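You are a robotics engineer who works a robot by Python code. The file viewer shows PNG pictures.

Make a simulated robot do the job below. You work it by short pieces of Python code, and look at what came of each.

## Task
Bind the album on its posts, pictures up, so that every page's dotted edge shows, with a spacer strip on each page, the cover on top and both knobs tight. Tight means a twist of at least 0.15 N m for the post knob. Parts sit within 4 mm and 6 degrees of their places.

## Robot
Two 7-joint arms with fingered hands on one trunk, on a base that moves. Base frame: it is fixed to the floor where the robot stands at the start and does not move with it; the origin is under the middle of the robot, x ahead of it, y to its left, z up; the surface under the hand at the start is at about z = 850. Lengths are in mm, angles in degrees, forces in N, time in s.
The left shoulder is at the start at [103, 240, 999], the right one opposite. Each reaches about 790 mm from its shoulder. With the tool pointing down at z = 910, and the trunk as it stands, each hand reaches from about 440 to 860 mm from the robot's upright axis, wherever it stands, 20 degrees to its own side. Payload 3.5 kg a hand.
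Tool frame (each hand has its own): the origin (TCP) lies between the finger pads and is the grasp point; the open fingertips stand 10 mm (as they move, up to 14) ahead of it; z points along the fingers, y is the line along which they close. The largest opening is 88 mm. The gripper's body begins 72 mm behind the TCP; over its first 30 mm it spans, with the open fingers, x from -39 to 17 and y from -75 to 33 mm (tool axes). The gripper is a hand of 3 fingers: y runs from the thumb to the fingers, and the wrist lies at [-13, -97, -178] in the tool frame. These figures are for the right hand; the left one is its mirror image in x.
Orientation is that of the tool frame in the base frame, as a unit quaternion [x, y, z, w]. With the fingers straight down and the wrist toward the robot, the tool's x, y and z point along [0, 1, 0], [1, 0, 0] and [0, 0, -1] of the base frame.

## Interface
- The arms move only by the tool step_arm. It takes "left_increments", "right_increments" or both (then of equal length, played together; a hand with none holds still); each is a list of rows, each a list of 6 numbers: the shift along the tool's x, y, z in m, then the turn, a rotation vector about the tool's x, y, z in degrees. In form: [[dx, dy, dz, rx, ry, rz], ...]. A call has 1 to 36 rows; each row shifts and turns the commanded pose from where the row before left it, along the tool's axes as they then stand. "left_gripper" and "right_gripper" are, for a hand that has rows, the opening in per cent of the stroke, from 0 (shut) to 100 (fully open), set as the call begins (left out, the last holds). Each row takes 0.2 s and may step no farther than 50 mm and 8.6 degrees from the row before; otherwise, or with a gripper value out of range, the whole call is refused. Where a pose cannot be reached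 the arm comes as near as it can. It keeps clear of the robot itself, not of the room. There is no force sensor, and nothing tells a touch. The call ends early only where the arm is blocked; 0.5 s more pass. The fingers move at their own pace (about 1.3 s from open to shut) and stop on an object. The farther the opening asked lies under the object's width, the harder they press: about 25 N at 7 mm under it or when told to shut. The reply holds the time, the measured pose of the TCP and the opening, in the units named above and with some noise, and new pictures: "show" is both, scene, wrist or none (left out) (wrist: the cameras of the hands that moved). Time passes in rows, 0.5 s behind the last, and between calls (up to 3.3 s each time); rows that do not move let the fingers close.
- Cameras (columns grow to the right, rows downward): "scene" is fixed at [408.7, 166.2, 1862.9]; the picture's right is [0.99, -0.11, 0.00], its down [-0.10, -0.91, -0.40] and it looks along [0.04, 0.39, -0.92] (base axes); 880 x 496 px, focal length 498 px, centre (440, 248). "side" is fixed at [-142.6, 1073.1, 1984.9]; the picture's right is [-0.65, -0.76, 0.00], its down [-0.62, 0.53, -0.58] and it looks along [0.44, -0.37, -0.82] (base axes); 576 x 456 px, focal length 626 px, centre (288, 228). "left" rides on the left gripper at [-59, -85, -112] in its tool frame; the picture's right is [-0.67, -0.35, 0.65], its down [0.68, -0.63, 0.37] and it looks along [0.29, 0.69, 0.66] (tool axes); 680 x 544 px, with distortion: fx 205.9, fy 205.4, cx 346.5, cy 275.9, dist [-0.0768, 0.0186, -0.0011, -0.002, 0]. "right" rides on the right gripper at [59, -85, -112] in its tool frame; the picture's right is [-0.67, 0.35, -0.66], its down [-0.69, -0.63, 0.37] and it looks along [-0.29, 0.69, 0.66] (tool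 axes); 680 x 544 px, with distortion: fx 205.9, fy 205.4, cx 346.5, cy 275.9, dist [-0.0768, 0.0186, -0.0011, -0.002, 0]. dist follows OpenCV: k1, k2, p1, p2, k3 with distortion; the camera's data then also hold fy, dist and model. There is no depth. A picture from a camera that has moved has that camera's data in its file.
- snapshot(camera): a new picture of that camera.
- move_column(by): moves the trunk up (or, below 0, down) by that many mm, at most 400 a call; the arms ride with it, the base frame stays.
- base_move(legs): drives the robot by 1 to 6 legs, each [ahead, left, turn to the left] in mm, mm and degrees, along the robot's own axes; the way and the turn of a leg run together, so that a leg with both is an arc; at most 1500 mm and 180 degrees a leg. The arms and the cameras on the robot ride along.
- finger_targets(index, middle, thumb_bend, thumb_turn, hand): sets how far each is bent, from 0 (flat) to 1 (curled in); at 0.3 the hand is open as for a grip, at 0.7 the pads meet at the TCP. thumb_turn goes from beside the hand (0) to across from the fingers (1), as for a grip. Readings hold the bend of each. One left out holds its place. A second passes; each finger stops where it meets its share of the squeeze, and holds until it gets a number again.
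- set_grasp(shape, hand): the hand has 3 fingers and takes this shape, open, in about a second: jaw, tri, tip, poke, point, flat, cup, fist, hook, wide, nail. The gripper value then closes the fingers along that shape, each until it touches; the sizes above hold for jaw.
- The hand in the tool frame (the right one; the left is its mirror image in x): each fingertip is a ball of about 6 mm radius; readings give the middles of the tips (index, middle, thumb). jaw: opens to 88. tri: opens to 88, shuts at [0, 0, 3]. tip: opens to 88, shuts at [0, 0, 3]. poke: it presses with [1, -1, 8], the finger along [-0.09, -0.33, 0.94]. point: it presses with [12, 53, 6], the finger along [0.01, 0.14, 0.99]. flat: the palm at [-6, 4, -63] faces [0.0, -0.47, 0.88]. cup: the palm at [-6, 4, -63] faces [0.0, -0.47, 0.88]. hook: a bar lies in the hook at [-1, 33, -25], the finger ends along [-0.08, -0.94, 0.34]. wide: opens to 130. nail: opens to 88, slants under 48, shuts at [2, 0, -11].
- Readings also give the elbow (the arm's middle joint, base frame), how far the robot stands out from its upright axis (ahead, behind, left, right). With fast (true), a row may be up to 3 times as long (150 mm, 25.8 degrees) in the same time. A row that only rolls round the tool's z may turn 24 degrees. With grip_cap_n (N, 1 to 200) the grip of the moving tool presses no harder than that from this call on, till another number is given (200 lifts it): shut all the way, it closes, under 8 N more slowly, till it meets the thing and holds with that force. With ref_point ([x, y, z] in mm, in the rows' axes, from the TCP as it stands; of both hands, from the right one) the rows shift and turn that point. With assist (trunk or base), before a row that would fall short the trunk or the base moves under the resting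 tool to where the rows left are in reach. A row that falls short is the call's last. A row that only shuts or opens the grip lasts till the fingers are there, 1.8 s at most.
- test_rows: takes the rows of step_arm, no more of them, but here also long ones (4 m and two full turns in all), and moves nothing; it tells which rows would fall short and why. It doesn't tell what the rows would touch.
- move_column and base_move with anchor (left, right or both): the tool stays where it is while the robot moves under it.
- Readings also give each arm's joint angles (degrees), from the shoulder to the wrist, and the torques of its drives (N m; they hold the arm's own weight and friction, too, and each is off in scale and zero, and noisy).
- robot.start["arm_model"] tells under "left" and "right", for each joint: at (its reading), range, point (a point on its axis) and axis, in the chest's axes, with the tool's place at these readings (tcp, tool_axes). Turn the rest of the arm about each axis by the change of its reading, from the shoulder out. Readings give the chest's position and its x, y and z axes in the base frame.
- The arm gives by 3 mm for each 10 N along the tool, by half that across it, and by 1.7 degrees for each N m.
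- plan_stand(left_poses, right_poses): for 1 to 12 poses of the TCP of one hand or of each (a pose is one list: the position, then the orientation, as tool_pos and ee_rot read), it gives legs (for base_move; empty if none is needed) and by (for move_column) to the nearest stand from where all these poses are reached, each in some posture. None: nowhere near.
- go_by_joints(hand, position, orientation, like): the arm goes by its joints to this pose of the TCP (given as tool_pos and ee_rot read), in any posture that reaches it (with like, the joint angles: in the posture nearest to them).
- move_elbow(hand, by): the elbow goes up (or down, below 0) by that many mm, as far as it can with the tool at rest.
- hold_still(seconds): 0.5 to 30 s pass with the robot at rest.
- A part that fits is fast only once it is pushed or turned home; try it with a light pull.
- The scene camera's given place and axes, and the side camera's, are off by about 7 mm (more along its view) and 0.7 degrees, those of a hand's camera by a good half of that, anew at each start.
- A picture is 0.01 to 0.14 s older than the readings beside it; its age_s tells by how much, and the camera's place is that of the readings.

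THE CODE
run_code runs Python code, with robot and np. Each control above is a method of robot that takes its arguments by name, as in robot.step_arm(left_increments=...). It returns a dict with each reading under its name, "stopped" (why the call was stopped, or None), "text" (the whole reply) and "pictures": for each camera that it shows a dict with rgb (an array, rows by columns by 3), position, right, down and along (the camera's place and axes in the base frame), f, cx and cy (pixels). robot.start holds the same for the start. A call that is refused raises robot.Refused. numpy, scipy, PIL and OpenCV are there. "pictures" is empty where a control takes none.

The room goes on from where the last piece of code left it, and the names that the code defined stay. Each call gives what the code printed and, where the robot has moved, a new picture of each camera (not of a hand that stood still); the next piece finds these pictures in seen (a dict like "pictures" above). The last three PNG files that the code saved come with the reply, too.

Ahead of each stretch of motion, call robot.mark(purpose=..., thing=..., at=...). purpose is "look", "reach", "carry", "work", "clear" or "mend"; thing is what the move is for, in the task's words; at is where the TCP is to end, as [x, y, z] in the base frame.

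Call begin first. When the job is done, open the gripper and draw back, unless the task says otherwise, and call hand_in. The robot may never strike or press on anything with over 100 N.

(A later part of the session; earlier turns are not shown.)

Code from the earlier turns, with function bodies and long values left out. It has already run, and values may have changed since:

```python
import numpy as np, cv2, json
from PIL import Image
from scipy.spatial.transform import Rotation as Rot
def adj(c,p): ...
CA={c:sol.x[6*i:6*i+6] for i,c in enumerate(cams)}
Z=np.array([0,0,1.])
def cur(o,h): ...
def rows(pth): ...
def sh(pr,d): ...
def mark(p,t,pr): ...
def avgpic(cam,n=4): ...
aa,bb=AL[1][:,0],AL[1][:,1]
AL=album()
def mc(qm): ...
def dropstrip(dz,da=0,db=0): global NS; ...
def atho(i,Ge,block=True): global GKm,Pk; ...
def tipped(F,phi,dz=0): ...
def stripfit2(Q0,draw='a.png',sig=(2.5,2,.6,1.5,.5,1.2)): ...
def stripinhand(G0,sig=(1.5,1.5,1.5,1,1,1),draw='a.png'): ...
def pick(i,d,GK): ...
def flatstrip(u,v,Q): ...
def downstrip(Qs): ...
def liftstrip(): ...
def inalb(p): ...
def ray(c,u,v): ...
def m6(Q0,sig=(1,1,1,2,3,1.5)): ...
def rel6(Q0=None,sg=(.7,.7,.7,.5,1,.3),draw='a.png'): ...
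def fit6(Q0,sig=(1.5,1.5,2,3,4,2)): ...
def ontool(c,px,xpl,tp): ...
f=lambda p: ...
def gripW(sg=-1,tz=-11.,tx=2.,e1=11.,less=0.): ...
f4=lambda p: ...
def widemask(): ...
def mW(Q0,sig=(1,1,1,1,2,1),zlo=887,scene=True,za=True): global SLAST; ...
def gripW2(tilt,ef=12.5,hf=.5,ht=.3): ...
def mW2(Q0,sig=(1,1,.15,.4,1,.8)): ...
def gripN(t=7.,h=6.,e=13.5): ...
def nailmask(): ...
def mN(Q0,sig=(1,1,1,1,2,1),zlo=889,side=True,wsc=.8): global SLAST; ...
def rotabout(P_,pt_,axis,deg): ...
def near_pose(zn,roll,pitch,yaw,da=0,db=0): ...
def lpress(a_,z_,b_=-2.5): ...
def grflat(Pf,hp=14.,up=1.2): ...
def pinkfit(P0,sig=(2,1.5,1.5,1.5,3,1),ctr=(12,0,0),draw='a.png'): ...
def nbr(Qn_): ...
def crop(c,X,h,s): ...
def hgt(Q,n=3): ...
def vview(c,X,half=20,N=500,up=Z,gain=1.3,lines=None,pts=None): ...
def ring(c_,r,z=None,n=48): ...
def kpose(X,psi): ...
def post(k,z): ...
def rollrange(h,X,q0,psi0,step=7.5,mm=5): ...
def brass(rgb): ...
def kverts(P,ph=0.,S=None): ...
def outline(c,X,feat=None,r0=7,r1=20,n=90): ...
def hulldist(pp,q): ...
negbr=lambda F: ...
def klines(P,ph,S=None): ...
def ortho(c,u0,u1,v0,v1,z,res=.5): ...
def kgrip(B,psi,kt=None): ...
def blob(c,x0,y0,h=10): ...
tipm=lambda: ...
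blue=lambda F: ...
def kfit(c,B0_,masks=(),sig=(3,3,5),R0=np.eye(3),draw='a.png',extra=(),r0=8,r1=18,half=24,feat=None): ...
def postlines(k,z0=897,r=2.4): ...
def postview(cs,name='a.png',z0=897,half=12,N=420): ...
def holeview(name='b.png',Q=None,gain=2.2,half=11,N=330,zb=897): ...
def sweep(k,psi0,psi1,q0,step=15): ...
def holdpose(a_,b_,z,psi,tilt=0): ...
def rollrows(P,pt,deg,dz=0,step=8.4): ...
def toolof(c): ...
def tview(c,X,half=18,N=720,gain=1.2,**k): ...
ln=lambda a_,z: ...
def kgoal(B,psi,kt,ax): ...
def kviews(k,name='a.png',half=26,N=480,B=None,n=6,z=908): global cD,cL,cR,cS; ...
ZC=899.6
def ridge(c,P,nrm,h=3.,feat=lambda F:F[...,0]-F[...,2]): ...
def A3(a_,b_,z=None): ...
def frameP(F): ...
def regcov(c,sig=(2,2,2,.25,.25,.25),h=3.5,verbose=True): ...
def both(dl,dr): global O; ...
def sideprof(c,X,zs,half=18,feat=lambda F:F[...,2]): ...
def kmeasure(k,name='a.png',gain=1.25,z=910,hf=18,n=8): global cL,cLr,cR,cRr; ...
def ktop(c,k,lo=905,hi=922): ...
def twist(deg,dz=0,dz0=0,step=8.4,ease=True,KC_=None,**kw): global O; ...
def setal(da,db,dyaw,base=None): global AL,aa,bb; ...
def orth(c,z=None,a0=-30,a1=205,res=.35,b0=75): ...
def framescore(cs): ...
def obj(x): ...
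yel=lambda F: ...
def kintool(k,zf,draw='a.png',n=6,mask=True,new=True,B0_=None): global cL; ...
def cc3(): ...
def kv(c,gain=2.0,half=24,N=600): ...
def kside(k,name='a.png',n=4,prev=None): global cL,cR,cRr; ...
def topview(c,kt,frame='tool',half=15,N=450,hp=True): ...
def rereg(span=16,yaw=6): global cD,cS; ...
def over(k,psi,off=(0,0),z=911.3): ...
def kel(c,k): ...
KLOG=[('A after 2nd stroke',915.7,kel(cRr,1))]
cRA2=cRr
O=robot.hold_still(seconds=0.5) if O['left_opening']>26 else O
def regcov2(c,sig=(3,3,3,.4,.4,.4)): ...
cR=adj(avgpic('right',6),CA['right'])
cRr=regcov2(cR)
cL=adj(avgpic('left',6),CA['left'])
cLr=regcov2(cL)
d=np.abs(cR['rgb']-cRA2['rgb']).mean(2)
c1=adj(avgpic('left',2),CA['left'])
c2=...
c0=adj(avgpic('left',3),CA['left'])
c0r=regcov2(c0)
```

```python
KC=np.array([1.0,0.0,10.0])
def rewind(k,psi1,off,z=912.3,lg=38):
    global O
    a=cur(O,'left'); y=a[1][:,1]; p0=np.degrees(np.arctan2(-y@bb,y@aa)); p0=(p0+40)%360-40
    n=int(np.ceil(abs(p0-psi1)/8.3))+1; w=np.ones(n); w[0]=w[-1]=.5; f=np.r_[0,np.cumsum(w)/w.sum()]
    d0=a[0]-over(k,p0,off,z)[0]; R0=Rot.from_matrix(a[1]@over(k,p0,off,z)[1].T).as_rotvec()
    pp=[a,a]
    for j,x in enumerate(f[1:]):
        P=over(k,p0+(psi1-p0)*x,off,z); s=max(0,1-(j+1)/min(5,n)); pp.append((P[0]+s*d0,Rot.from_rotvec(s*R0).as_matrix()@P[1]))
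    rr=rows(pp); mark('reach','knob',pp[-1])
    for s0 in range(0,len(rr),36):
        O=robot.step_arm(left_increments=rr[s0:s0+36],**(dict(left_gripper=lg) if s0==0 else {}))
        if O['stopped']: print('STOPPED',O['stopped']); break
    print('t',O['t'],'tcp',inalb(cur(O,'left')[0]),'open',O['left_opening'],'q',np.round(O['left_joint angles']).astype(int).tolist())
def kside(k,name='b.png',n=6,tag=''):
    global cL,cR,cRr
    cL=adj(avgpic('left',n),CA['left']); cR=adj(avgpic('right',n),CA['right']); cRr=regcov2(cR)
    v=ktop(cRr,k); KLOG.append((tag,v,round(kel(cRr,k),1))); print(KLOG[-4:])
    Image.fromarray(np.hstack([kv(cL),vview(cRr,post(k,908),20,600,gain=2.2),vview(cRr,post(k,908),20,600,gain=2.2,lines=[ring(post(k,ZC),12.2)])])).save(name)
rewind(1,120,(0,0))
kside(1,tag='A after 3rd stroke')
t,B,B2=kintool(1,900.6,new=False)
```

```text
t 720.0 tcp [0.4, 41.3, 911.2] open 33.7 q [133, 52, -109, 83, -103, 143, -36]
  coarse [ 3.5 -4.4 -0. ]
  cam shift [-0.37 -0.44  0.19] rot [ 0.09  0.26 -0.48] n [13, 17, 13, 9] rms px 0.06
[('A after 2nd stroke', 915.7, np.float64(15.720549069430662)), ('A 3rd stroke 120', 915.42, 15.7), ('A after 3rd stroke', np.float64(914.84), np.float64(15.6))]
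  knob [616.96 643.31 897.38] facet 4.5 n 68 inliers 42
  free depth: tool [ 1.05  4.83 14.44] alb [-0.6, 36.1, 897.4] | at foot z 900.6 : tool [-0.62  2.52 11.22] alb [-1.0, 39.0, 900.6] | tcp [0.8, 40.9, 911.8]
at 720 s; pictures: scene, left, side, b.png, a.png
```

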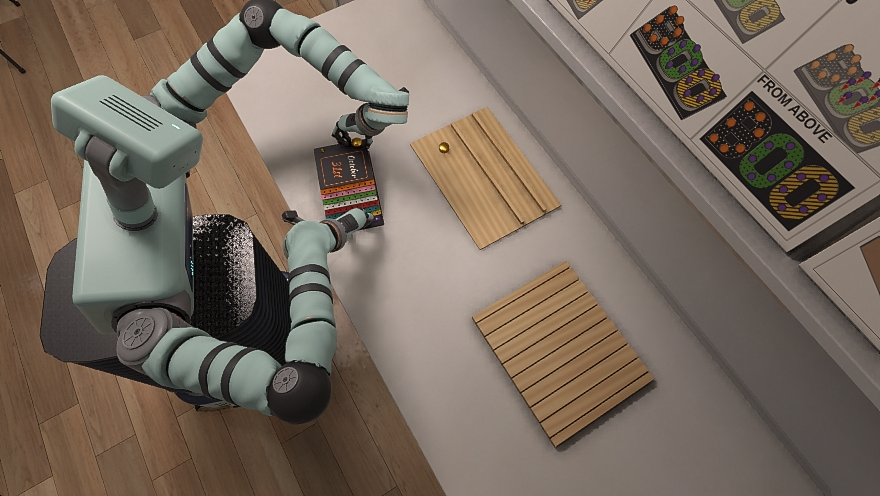

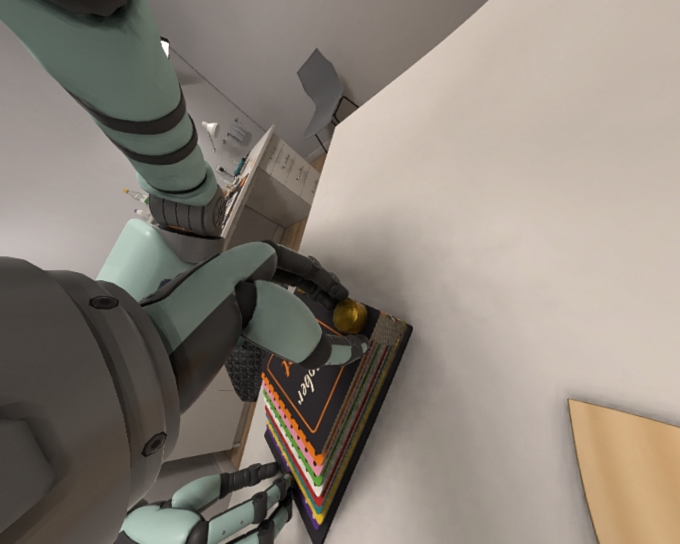

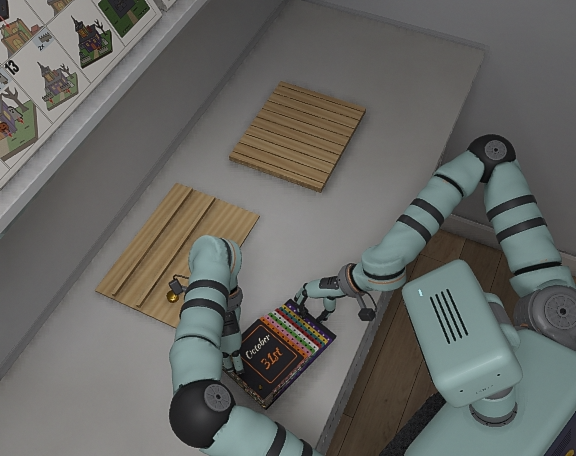

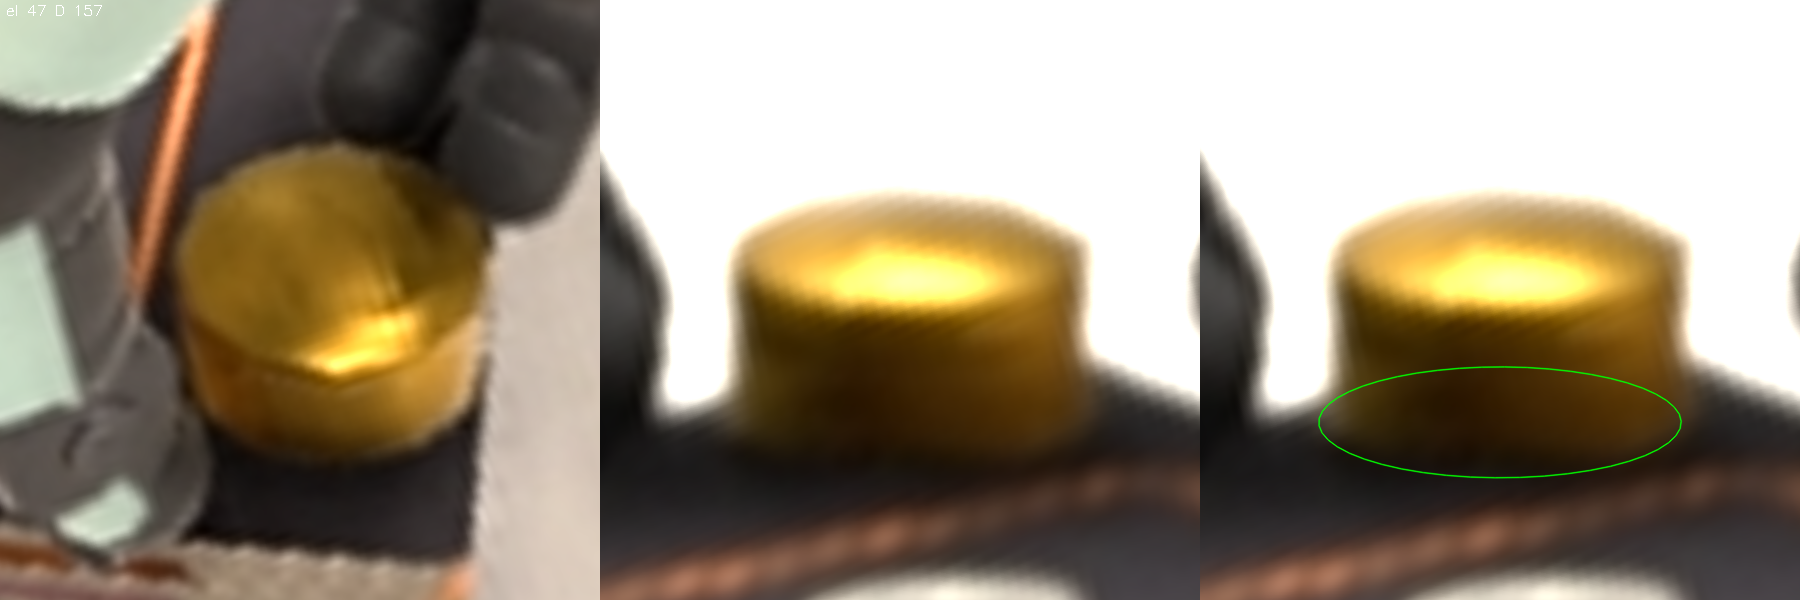

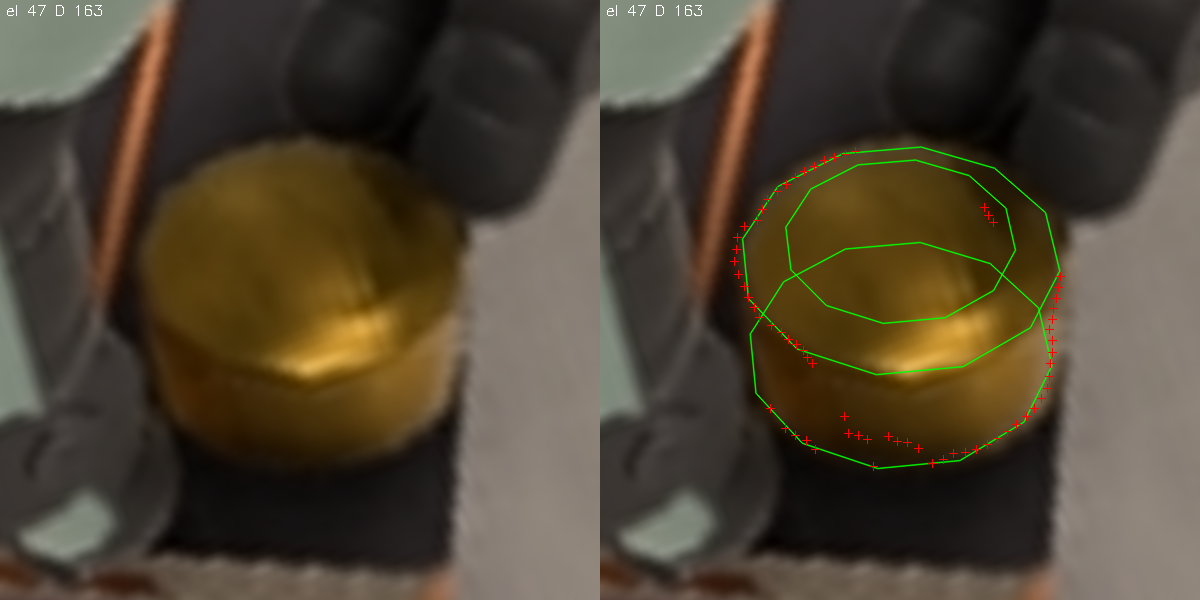

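```python
rewind(1,0,(-0.8,0),z=912.0,lg=36)
t,B,B2=kintool(1,900.6)
```

```text
t 724.0 tcp [-1.3, 39.5, 913.6] open 32.7 q [102, 83, -69, 106, -73, 78, 111]
  knob [623.2  639.12 896.37] facet 7.1 n 63 inliers 40
  free depth: tool [ 5.07  3.78 16.65] alb [1.3, 43.4, 896.4] | at foot z 900.6 : tool [ 2.78  0.83 12.42] alb [-1.7, 41.1, 900.6] | tcp [-2.6, 38.4, 913.0]
at 724 s; pictures: scene, left, side, a.png
```

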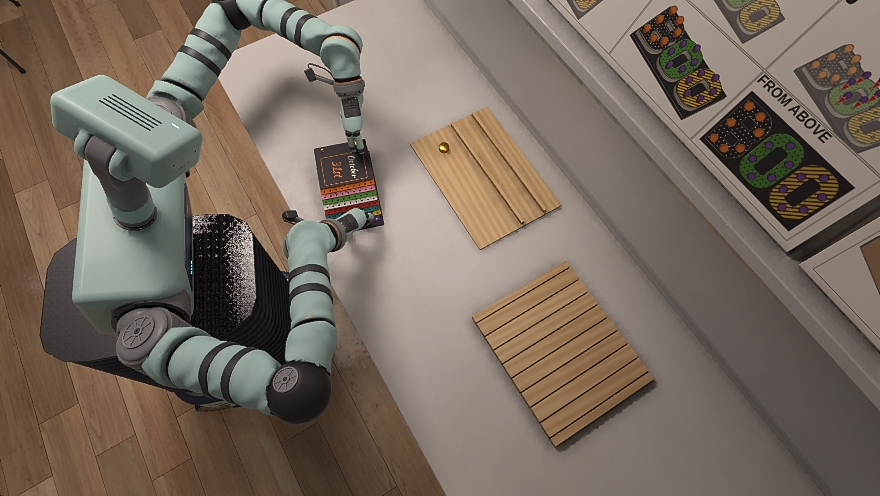

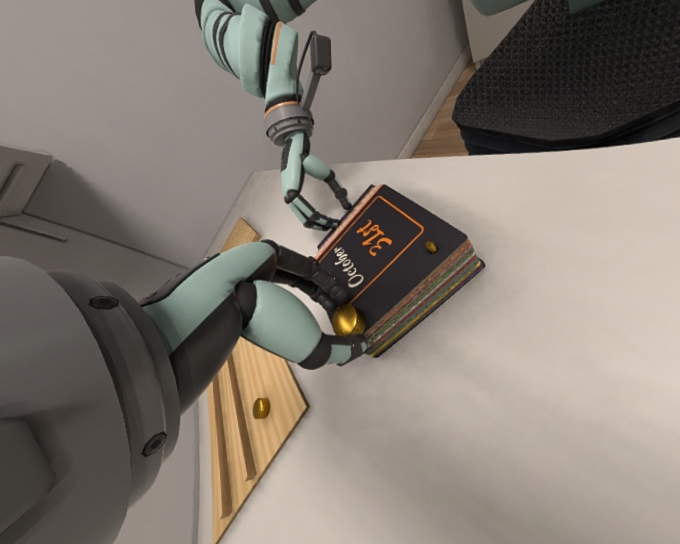

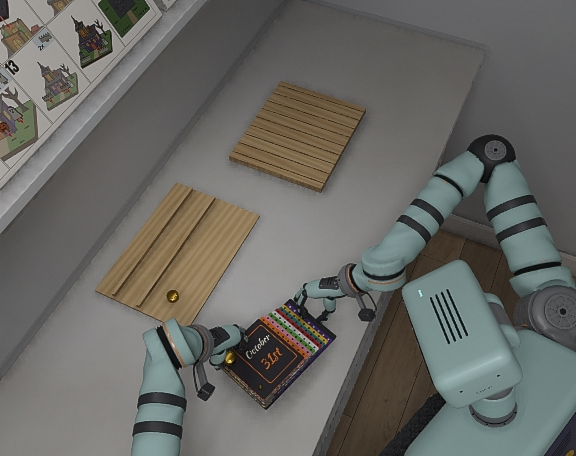

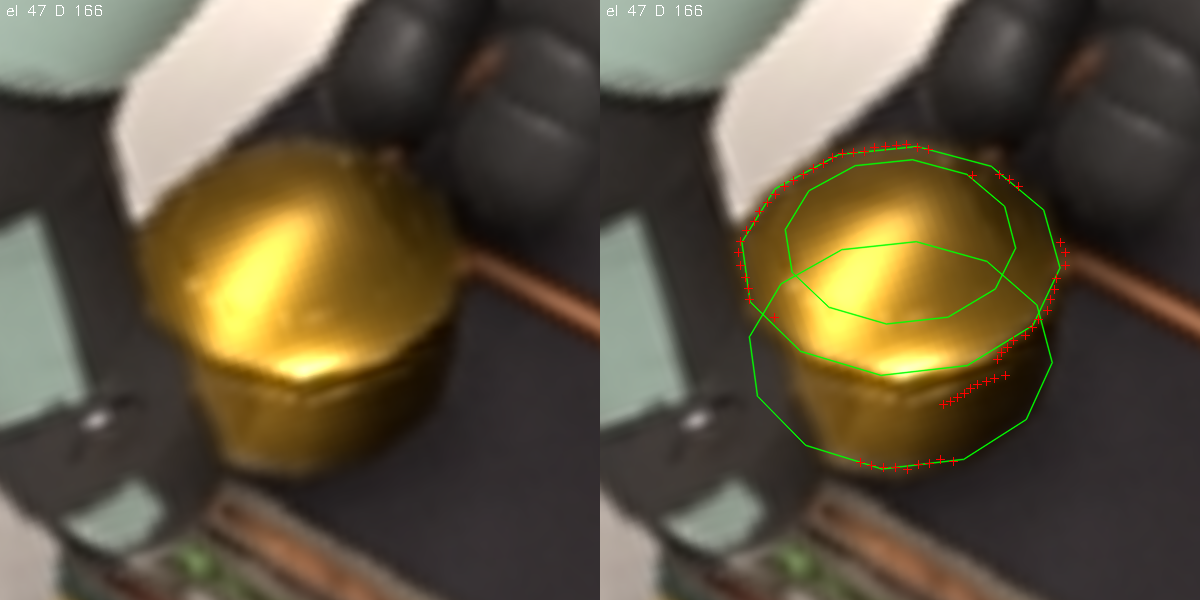

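```python
def pinch(dt,g=8,cap=5):
    """shift by dt (tool axes), then close"""
    global O
    a=cur(O,'left'); mark('reach','knob',sh(a,a[1]@np.array(dt,float)))
    d=[float(x)/2000 for x in dt]+[0.,0.,0.]
    O=robot.step_arm(left_increments=[d,d]+[[0.]*6]*5,left_gripper=g,grip_cap_n=cap); print('t',O['t'],inalb(cur(O,'left')[0]),O['left_fingertips'],O['left_opening'],cc3())
def turn(deg,drift=(0,0,0),KC_=None,step=8.4,**kw):
    global O
    kc=KC if KC_ is None else np.array(KC_,float)
    a=cur(O,'left'); pt=a[0]+a[1]@kc; n=int(np.ceil(abs(deg)/step))+1; w=np.ones(n); w[0]=w[-1]=.5
    f=np.r_[0,np.cumsum(w)/w.sum()]; pp=[sh(rotabout(a,pt,-Z,deg*x),x*(AL[1]@np.array(drift,float))) for x in f]; mark('work','knob',pp[-1])
    O=robot.step_arm(left_increments=rows(pp),**kw)
    c=cur(O,'left'); y=c[1][:,1]; print(f't={O["t"]} {O["stopped"]} psi {np.degrees(np.arctan2(-y@bb,y@aa))%360:.1f} tcp',inalb(c[0]),'tips',O['left_fingertips'],'open',O['left_opening'],cc3(),'tq',O['left_joint torques'][4:])
pinch((2.0,0.8,1.3)); c0=adj(avgpic('left',2),CA['left'])
turn(120,(-1.8,-1.2,1.0))
kside(1,tag='A 4th stroke 120')
Image.fromarray(np.hstack([kv(c0),kv(cL)])).save('a.png')
```

```text
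t 726.0 [-0.9, 39.7, 912.2] [[-5.9, 13.6, 4.1], [9.8, 14.2, 2.5], [0.0, -17.4, 1.9]] 17.8 (array([ 2.5, -0.9]), np.float64(16.7))
t=730.8 None psi 120.2 tcp [-4.2, 41.8, 912.4] tips [[-4.8, 15.0, 3.2], [8.4, 15.1, 3.0], [0.0, -17.4, 1.9]] open 19.0 (array([ 1.9, -0.6]), np.float64(16.9)) tq [0.61, 0.75, 0.02]
  coarse [ 3.8 -2.4 -0.8]
  cam shift [-0.47 -2.08  0.36] rot [ 0.12  0.14 -0.62] n [12, 17, 13, 8] rms px 0.06
[('A after 2nd stroke', 915.7, np.float64(15.720549069430662)), ('A 3rd stroke 120', 915.42, 15.7), ('A after 3rd stroke', np.float64(914.84), np.float64(15.6)), ('A 4th stroke 120', np.float64(914.69), np.float64(15.5))]
at 731 s; pictures: scene, left, side, b.png, a.png
```

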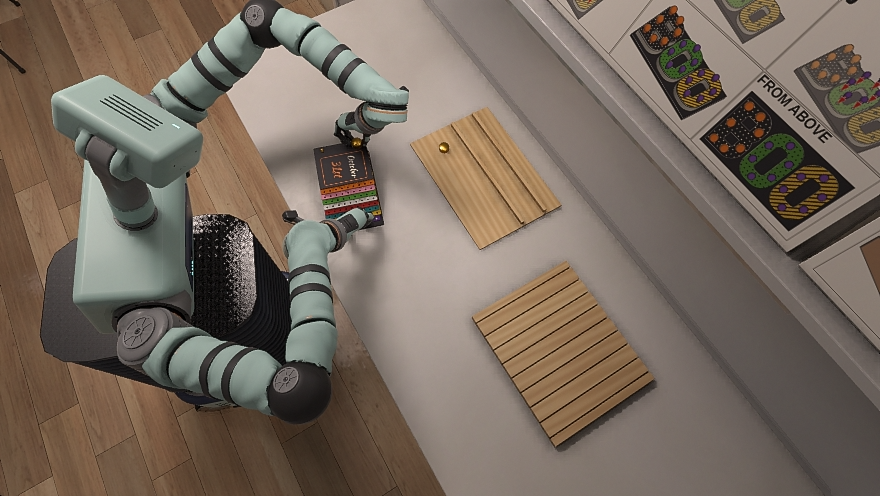

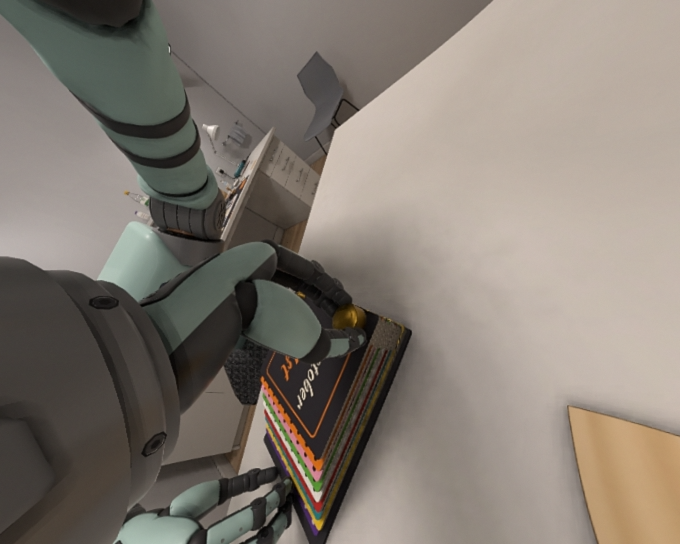

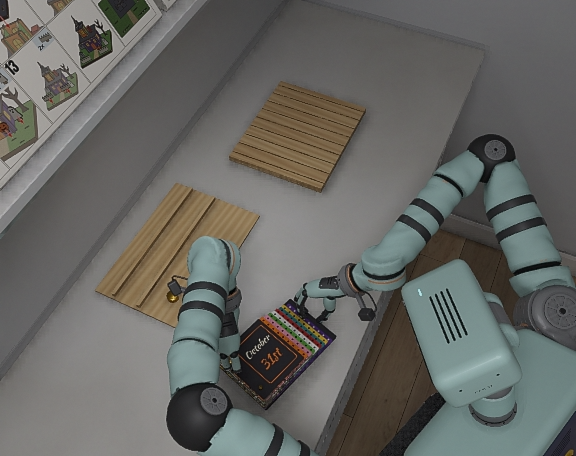

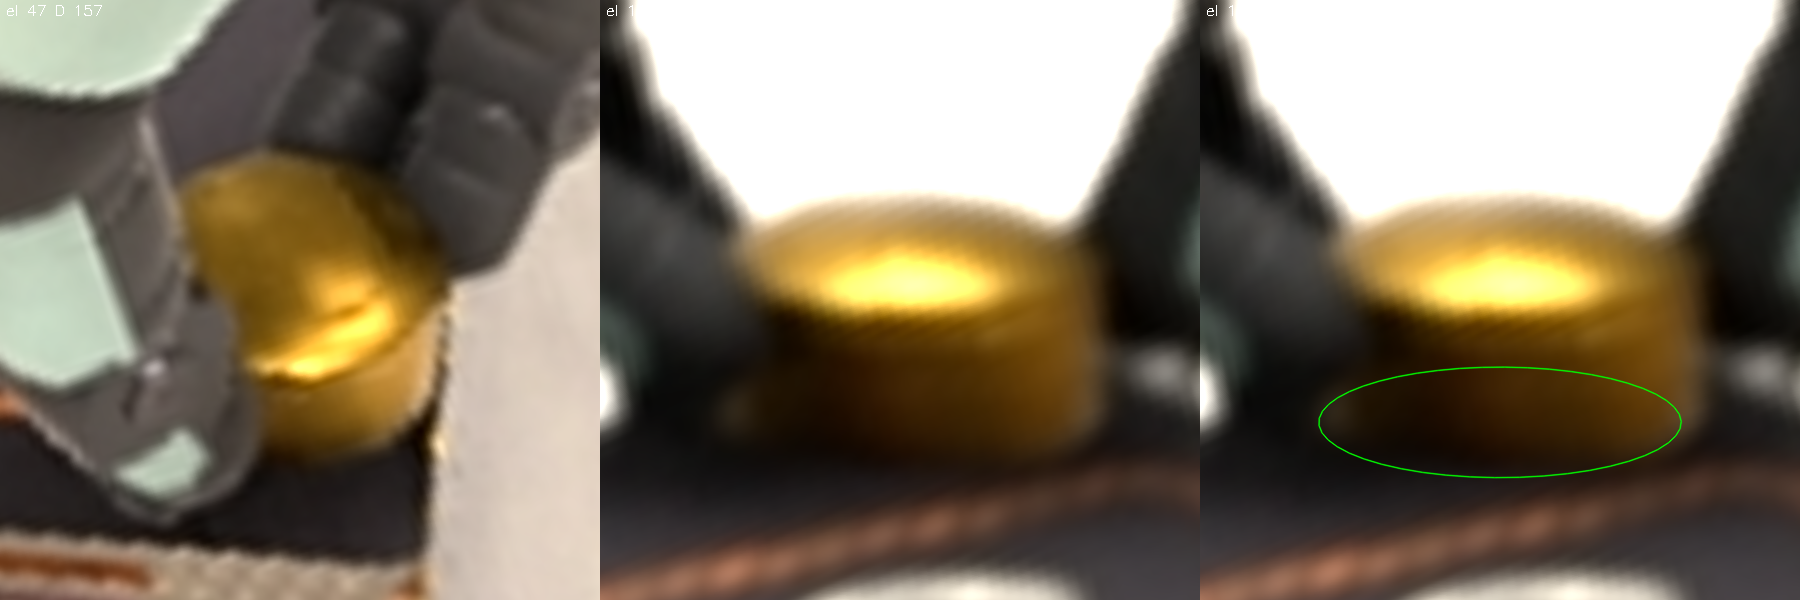

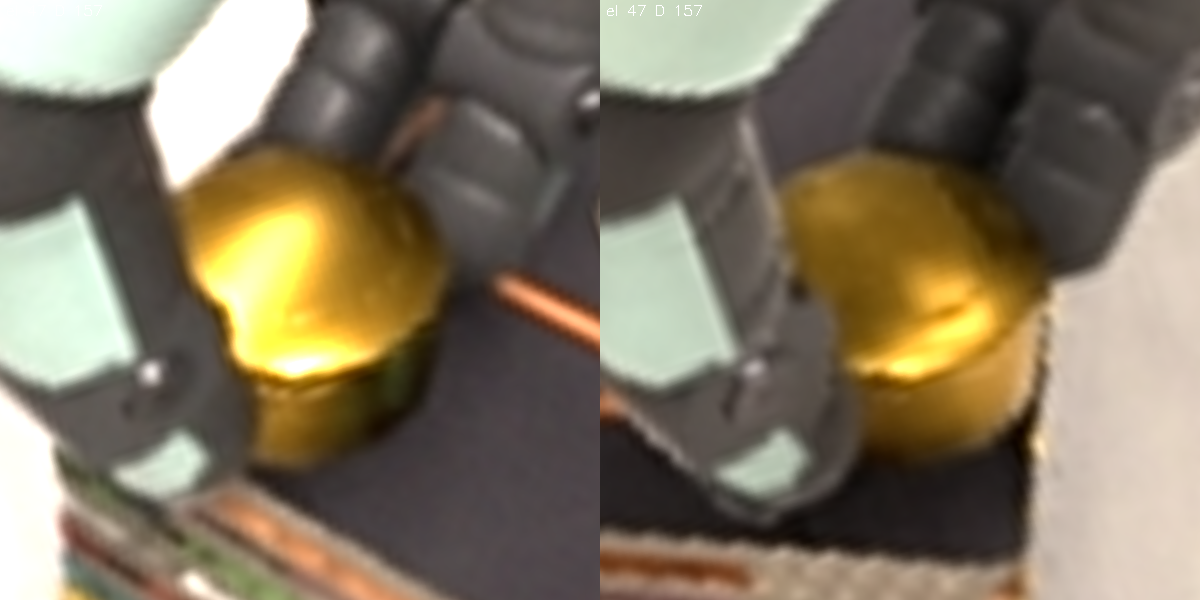

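```python
c0=cL
turn(75,(0,0,-0.4),KC_=(1.6,-0.4,10)); c1=adj(avgpic('left',4),CA['left'])
Image.fromarray(np.vstack([np.hstack([kv(c0,half=18,N=700),kv(c1,half=18,N=700)])])).save('a.png')
```

```text
t=733.5 None psi 195.0 tcp [-1.5, 41.8, 912.1] tips [[-4.8, 15.0, 3.2], [8.4, 14.8, 4.3], [0.0, -17.4, 1.9]] open 18.5 (array([ 1.6, -0.6]), np.float64(16.9)) tq [-0.27, 0.16, 0.09]
at 734 s; pictures: scene, left, side, a.png
```

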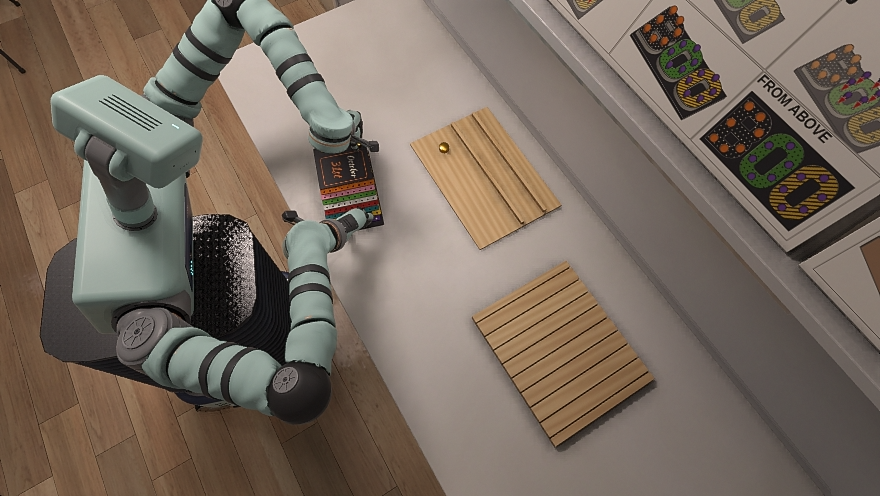

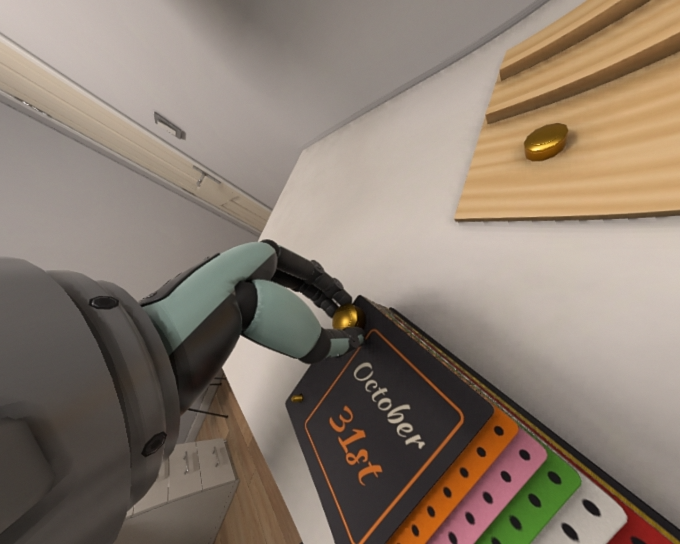

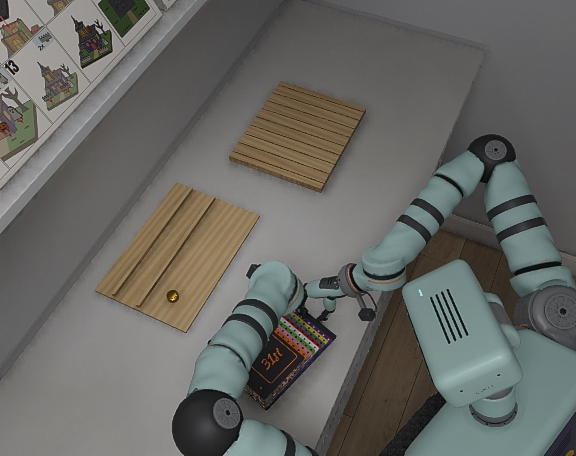

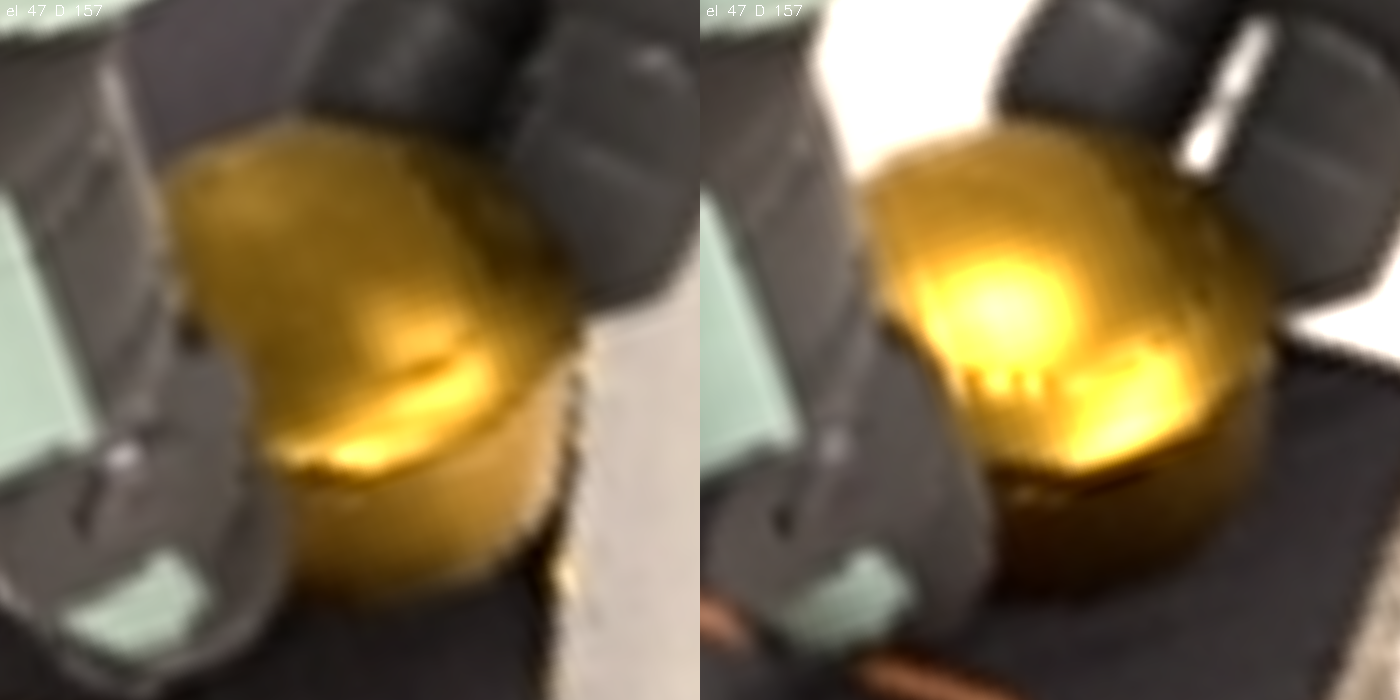

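```python
c0=c1
turn(75,(0,0,-0.4),KC_=(1.6,-0.4,10)); c1=adj(avgpic('left',4),CA['left'])
Image.fromarray(np.vstack([np.hstack([kv(c0,half=18,N=700),kv(c1,half=18,N=700)])])).save('a.png')
```

```text
t=736.6 None psi 270.1 tcp [-0.6, 39.8, 912.7] tips [[-4.2, 13.4, 2.8], [8.9, 13.8, 4.1], [0.0, -17.4, 1.9]] open 18.3 (array([ 2.8, -1.3]), np.float64(16.3)) tq [-0.68, -0.21, 0.09]
at 737 s; pictures: scene, left, side, a.png
```

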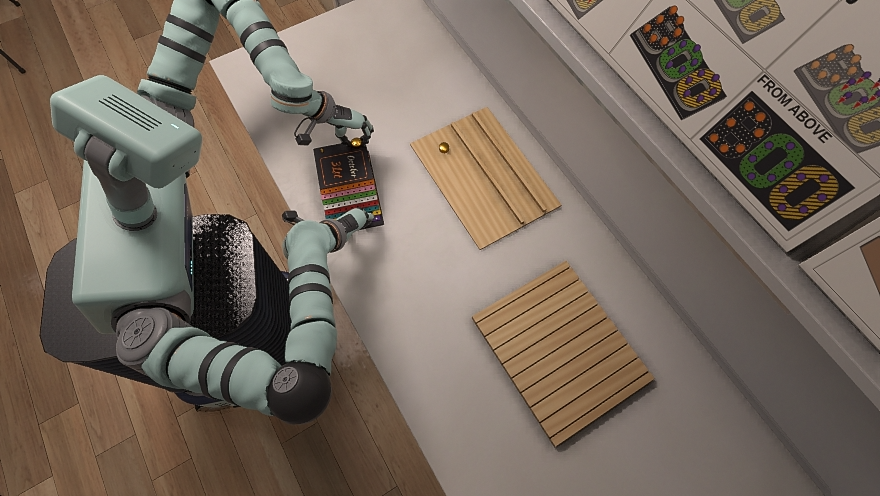

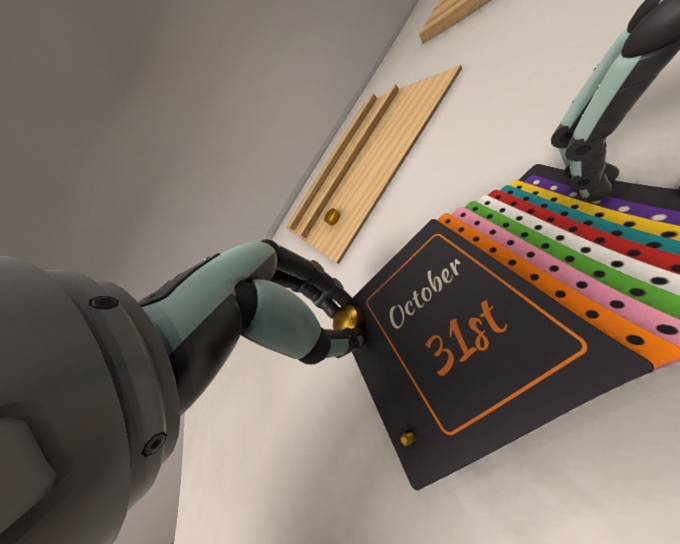

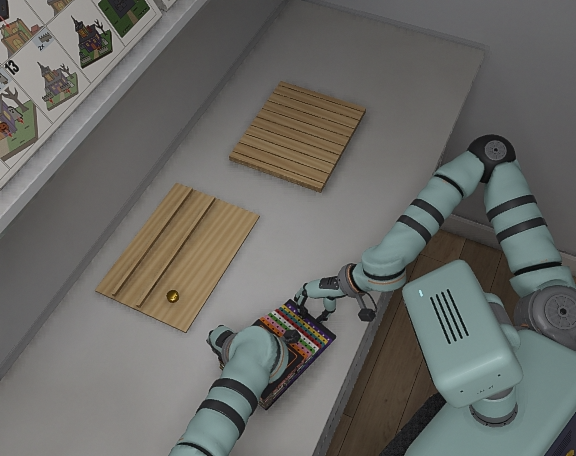

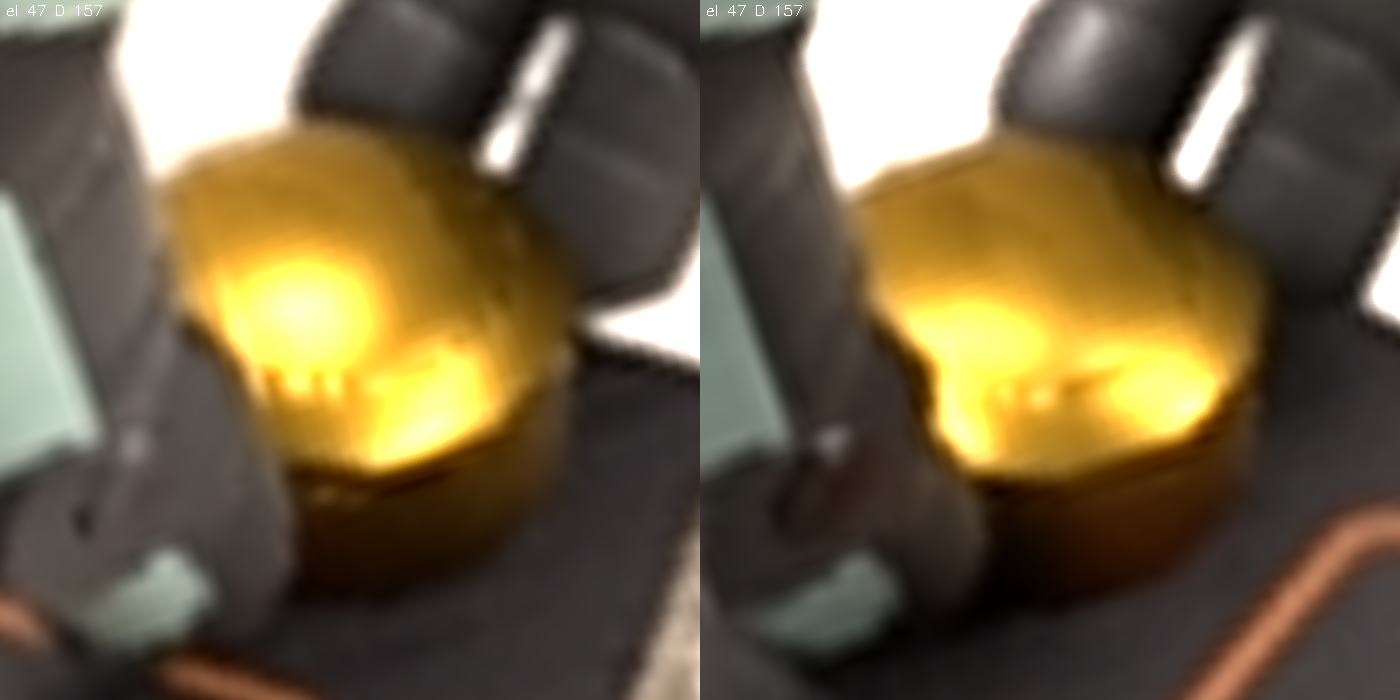

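```python
rewind(1,0,(0,1.8),z=911.4,lg=36)
t,B,B2=kintool(1,900.1)
```

```text
t 745.7 tcp [0.0, 41.5, 912.0] open 30.1 q [99, 81, -65, 104, -76, 80, 111]
  knob [622.29 641.3  897.11] facet 20.5 n 76 inliers 52
  free depth: tool [-0.74  0.69 14.38] alb [-0.4, 41.8, 897.1] | at foot z 900.1 : tool [-2.25 -1.35 11.39] alb [-2.5, 40.4, 900.1] | tcp [-1.2, 42.6, 911.5]
at 746 s; pictures: scene, left, side, a.png
```

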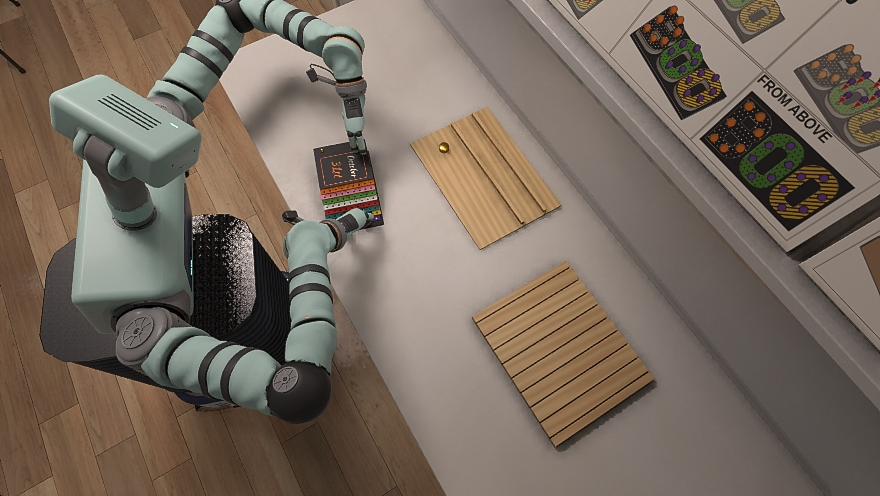

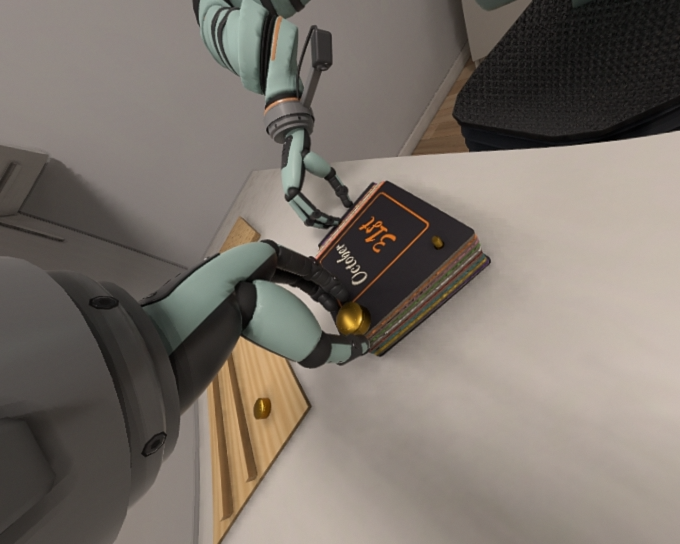

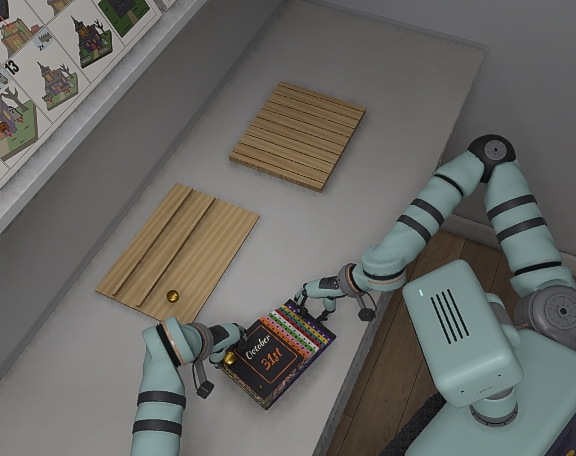

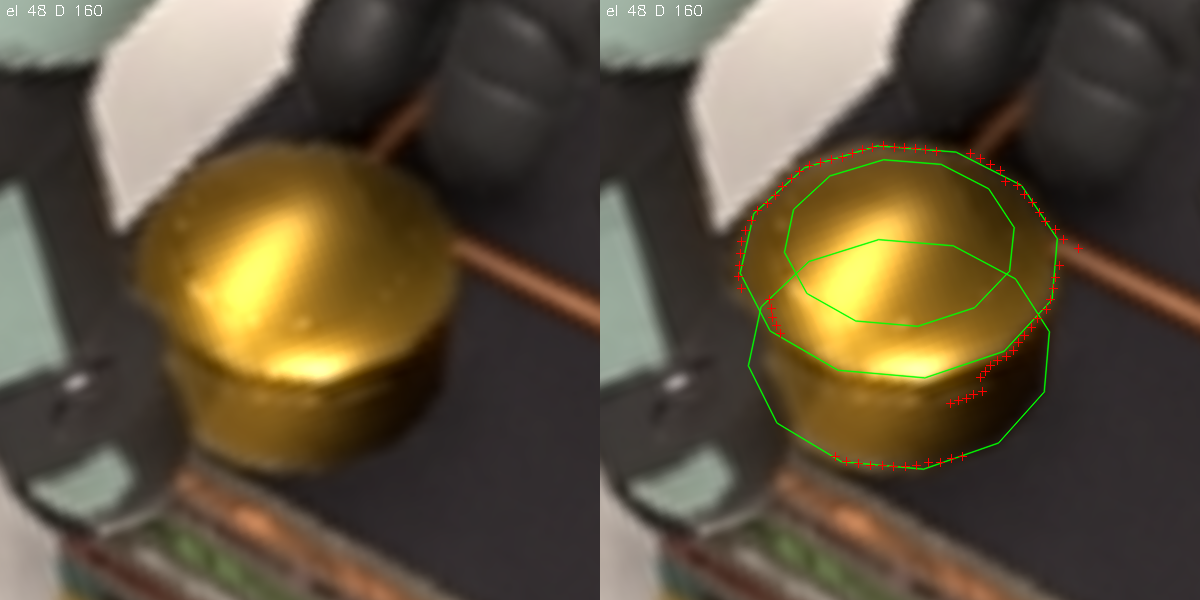

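```python
pinch((-3.2,-1.3,0.0)); c0=adj(avgpic('left',4),CA['left'])
turn(75,(-1.2,-0.8,0.5),KC_=(1.3,-0.4,10)); c1=adj(avgpic('left',4),CA['left'])
Image.fromarray(np.vstack([np.hstack([kv(c0,half=18,N=700),kv(c1,half=18,N=700)])])).save('a.png')
```

```text
t 747.3 [-1.8, 40.7, 911.7] [[-4.7, 14.6, 3.3], [8.1, 14.4, 2.5], [1.2, -17.3, 3.3]] 17.9 (array([ 1.5, -0.8]), np.float64(16.5))
t=749.8 None psi 75.5 tcp [-4.2, 39.4, 913.0] tips [[-4.6, 14.8, 3.7], [9.2, 15.6, 1.8], [-0.2, -15.6, 2.5]] open 18.3 (array([3.2, 0.4]), np.float64(16.4)) tq [0.27, 0.5, 0.17]
at 750 s; pictures: scene, left, side, a.png
```

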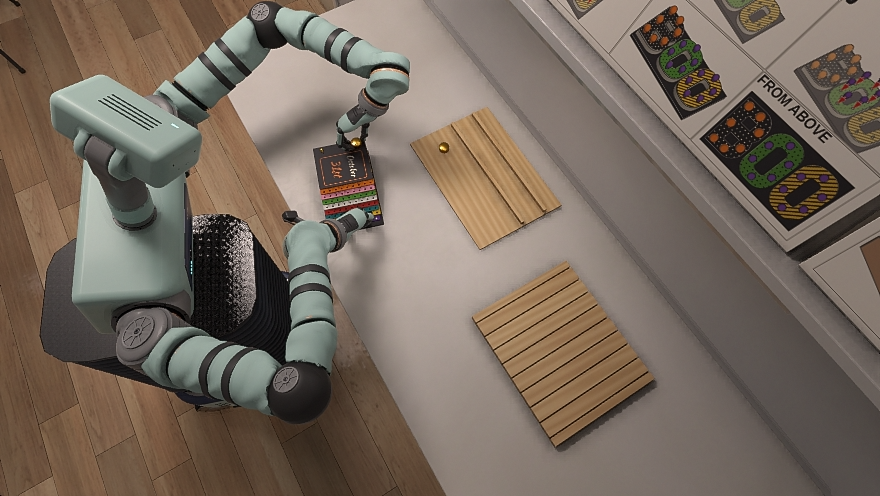

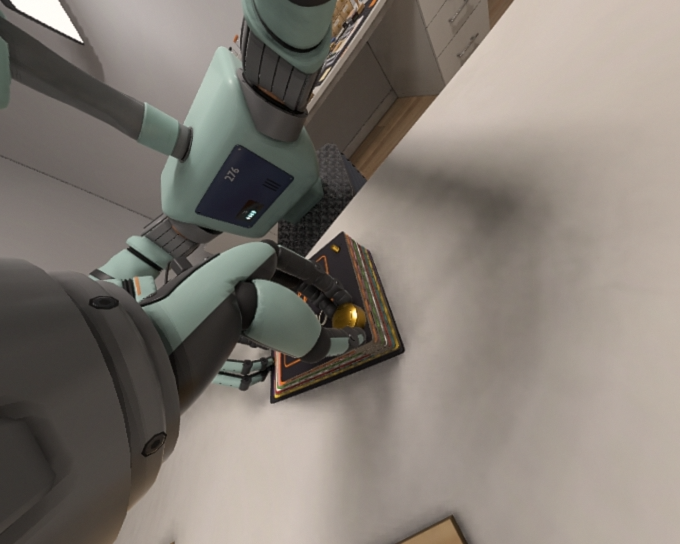

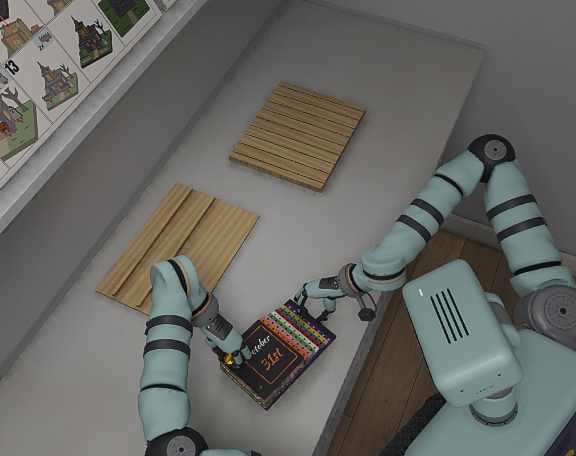

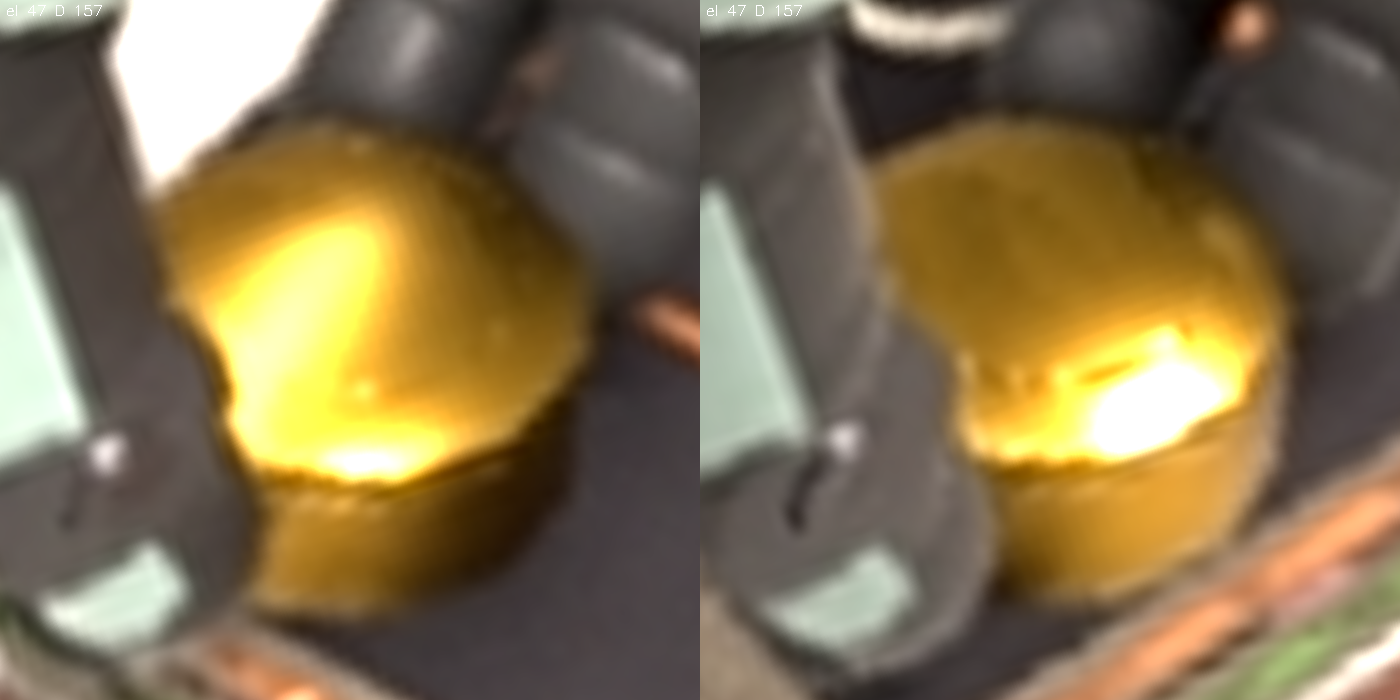

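```python
c0=c1
turn(45,(-0.3,-0.4,0.0),KC_=(1.6,0.2,10))
kside(1,tag='A 5th stroke 120'); c1=cL
Image.fromarray(np.vstack([np.hstack([kv(c0,half=18,N=700),kv(c1,half=18,N=700)])])).save('a.png')
```

```text
t=752.0 None psi 120.4 tcp [-4.2, 39.8, 913.1] tips [[-4.6, 14.8, 3.7], [10.0, 15.1, 2.8], [-0.4, -16.8, 2.8]] open 17.6 (array([ 3. , -0.3]), np.float64(16.9)) tq [0.15, 0.41, 0.13]
  coarse [ 3.8 -2.4  0.8]
  cam shift [-0.46 -2.13  0.13] rot [ 0.11  0.23 -0.93] n [12, 17, 13, 8] rms px 0.04
[('A 3rd stroke 120', 915.42, 15.7), ('A after 3rd stroke', np.float64(914.84), np.float64(15.6)), ('A 4th stroke 120', np.float64(914.69), np.float64(15.5)), ('A 5th stroke 120', np.float64(913.99), np.float64(15.6))]
at 752 s; pictures: scene, left, side, b.png, a.png
```

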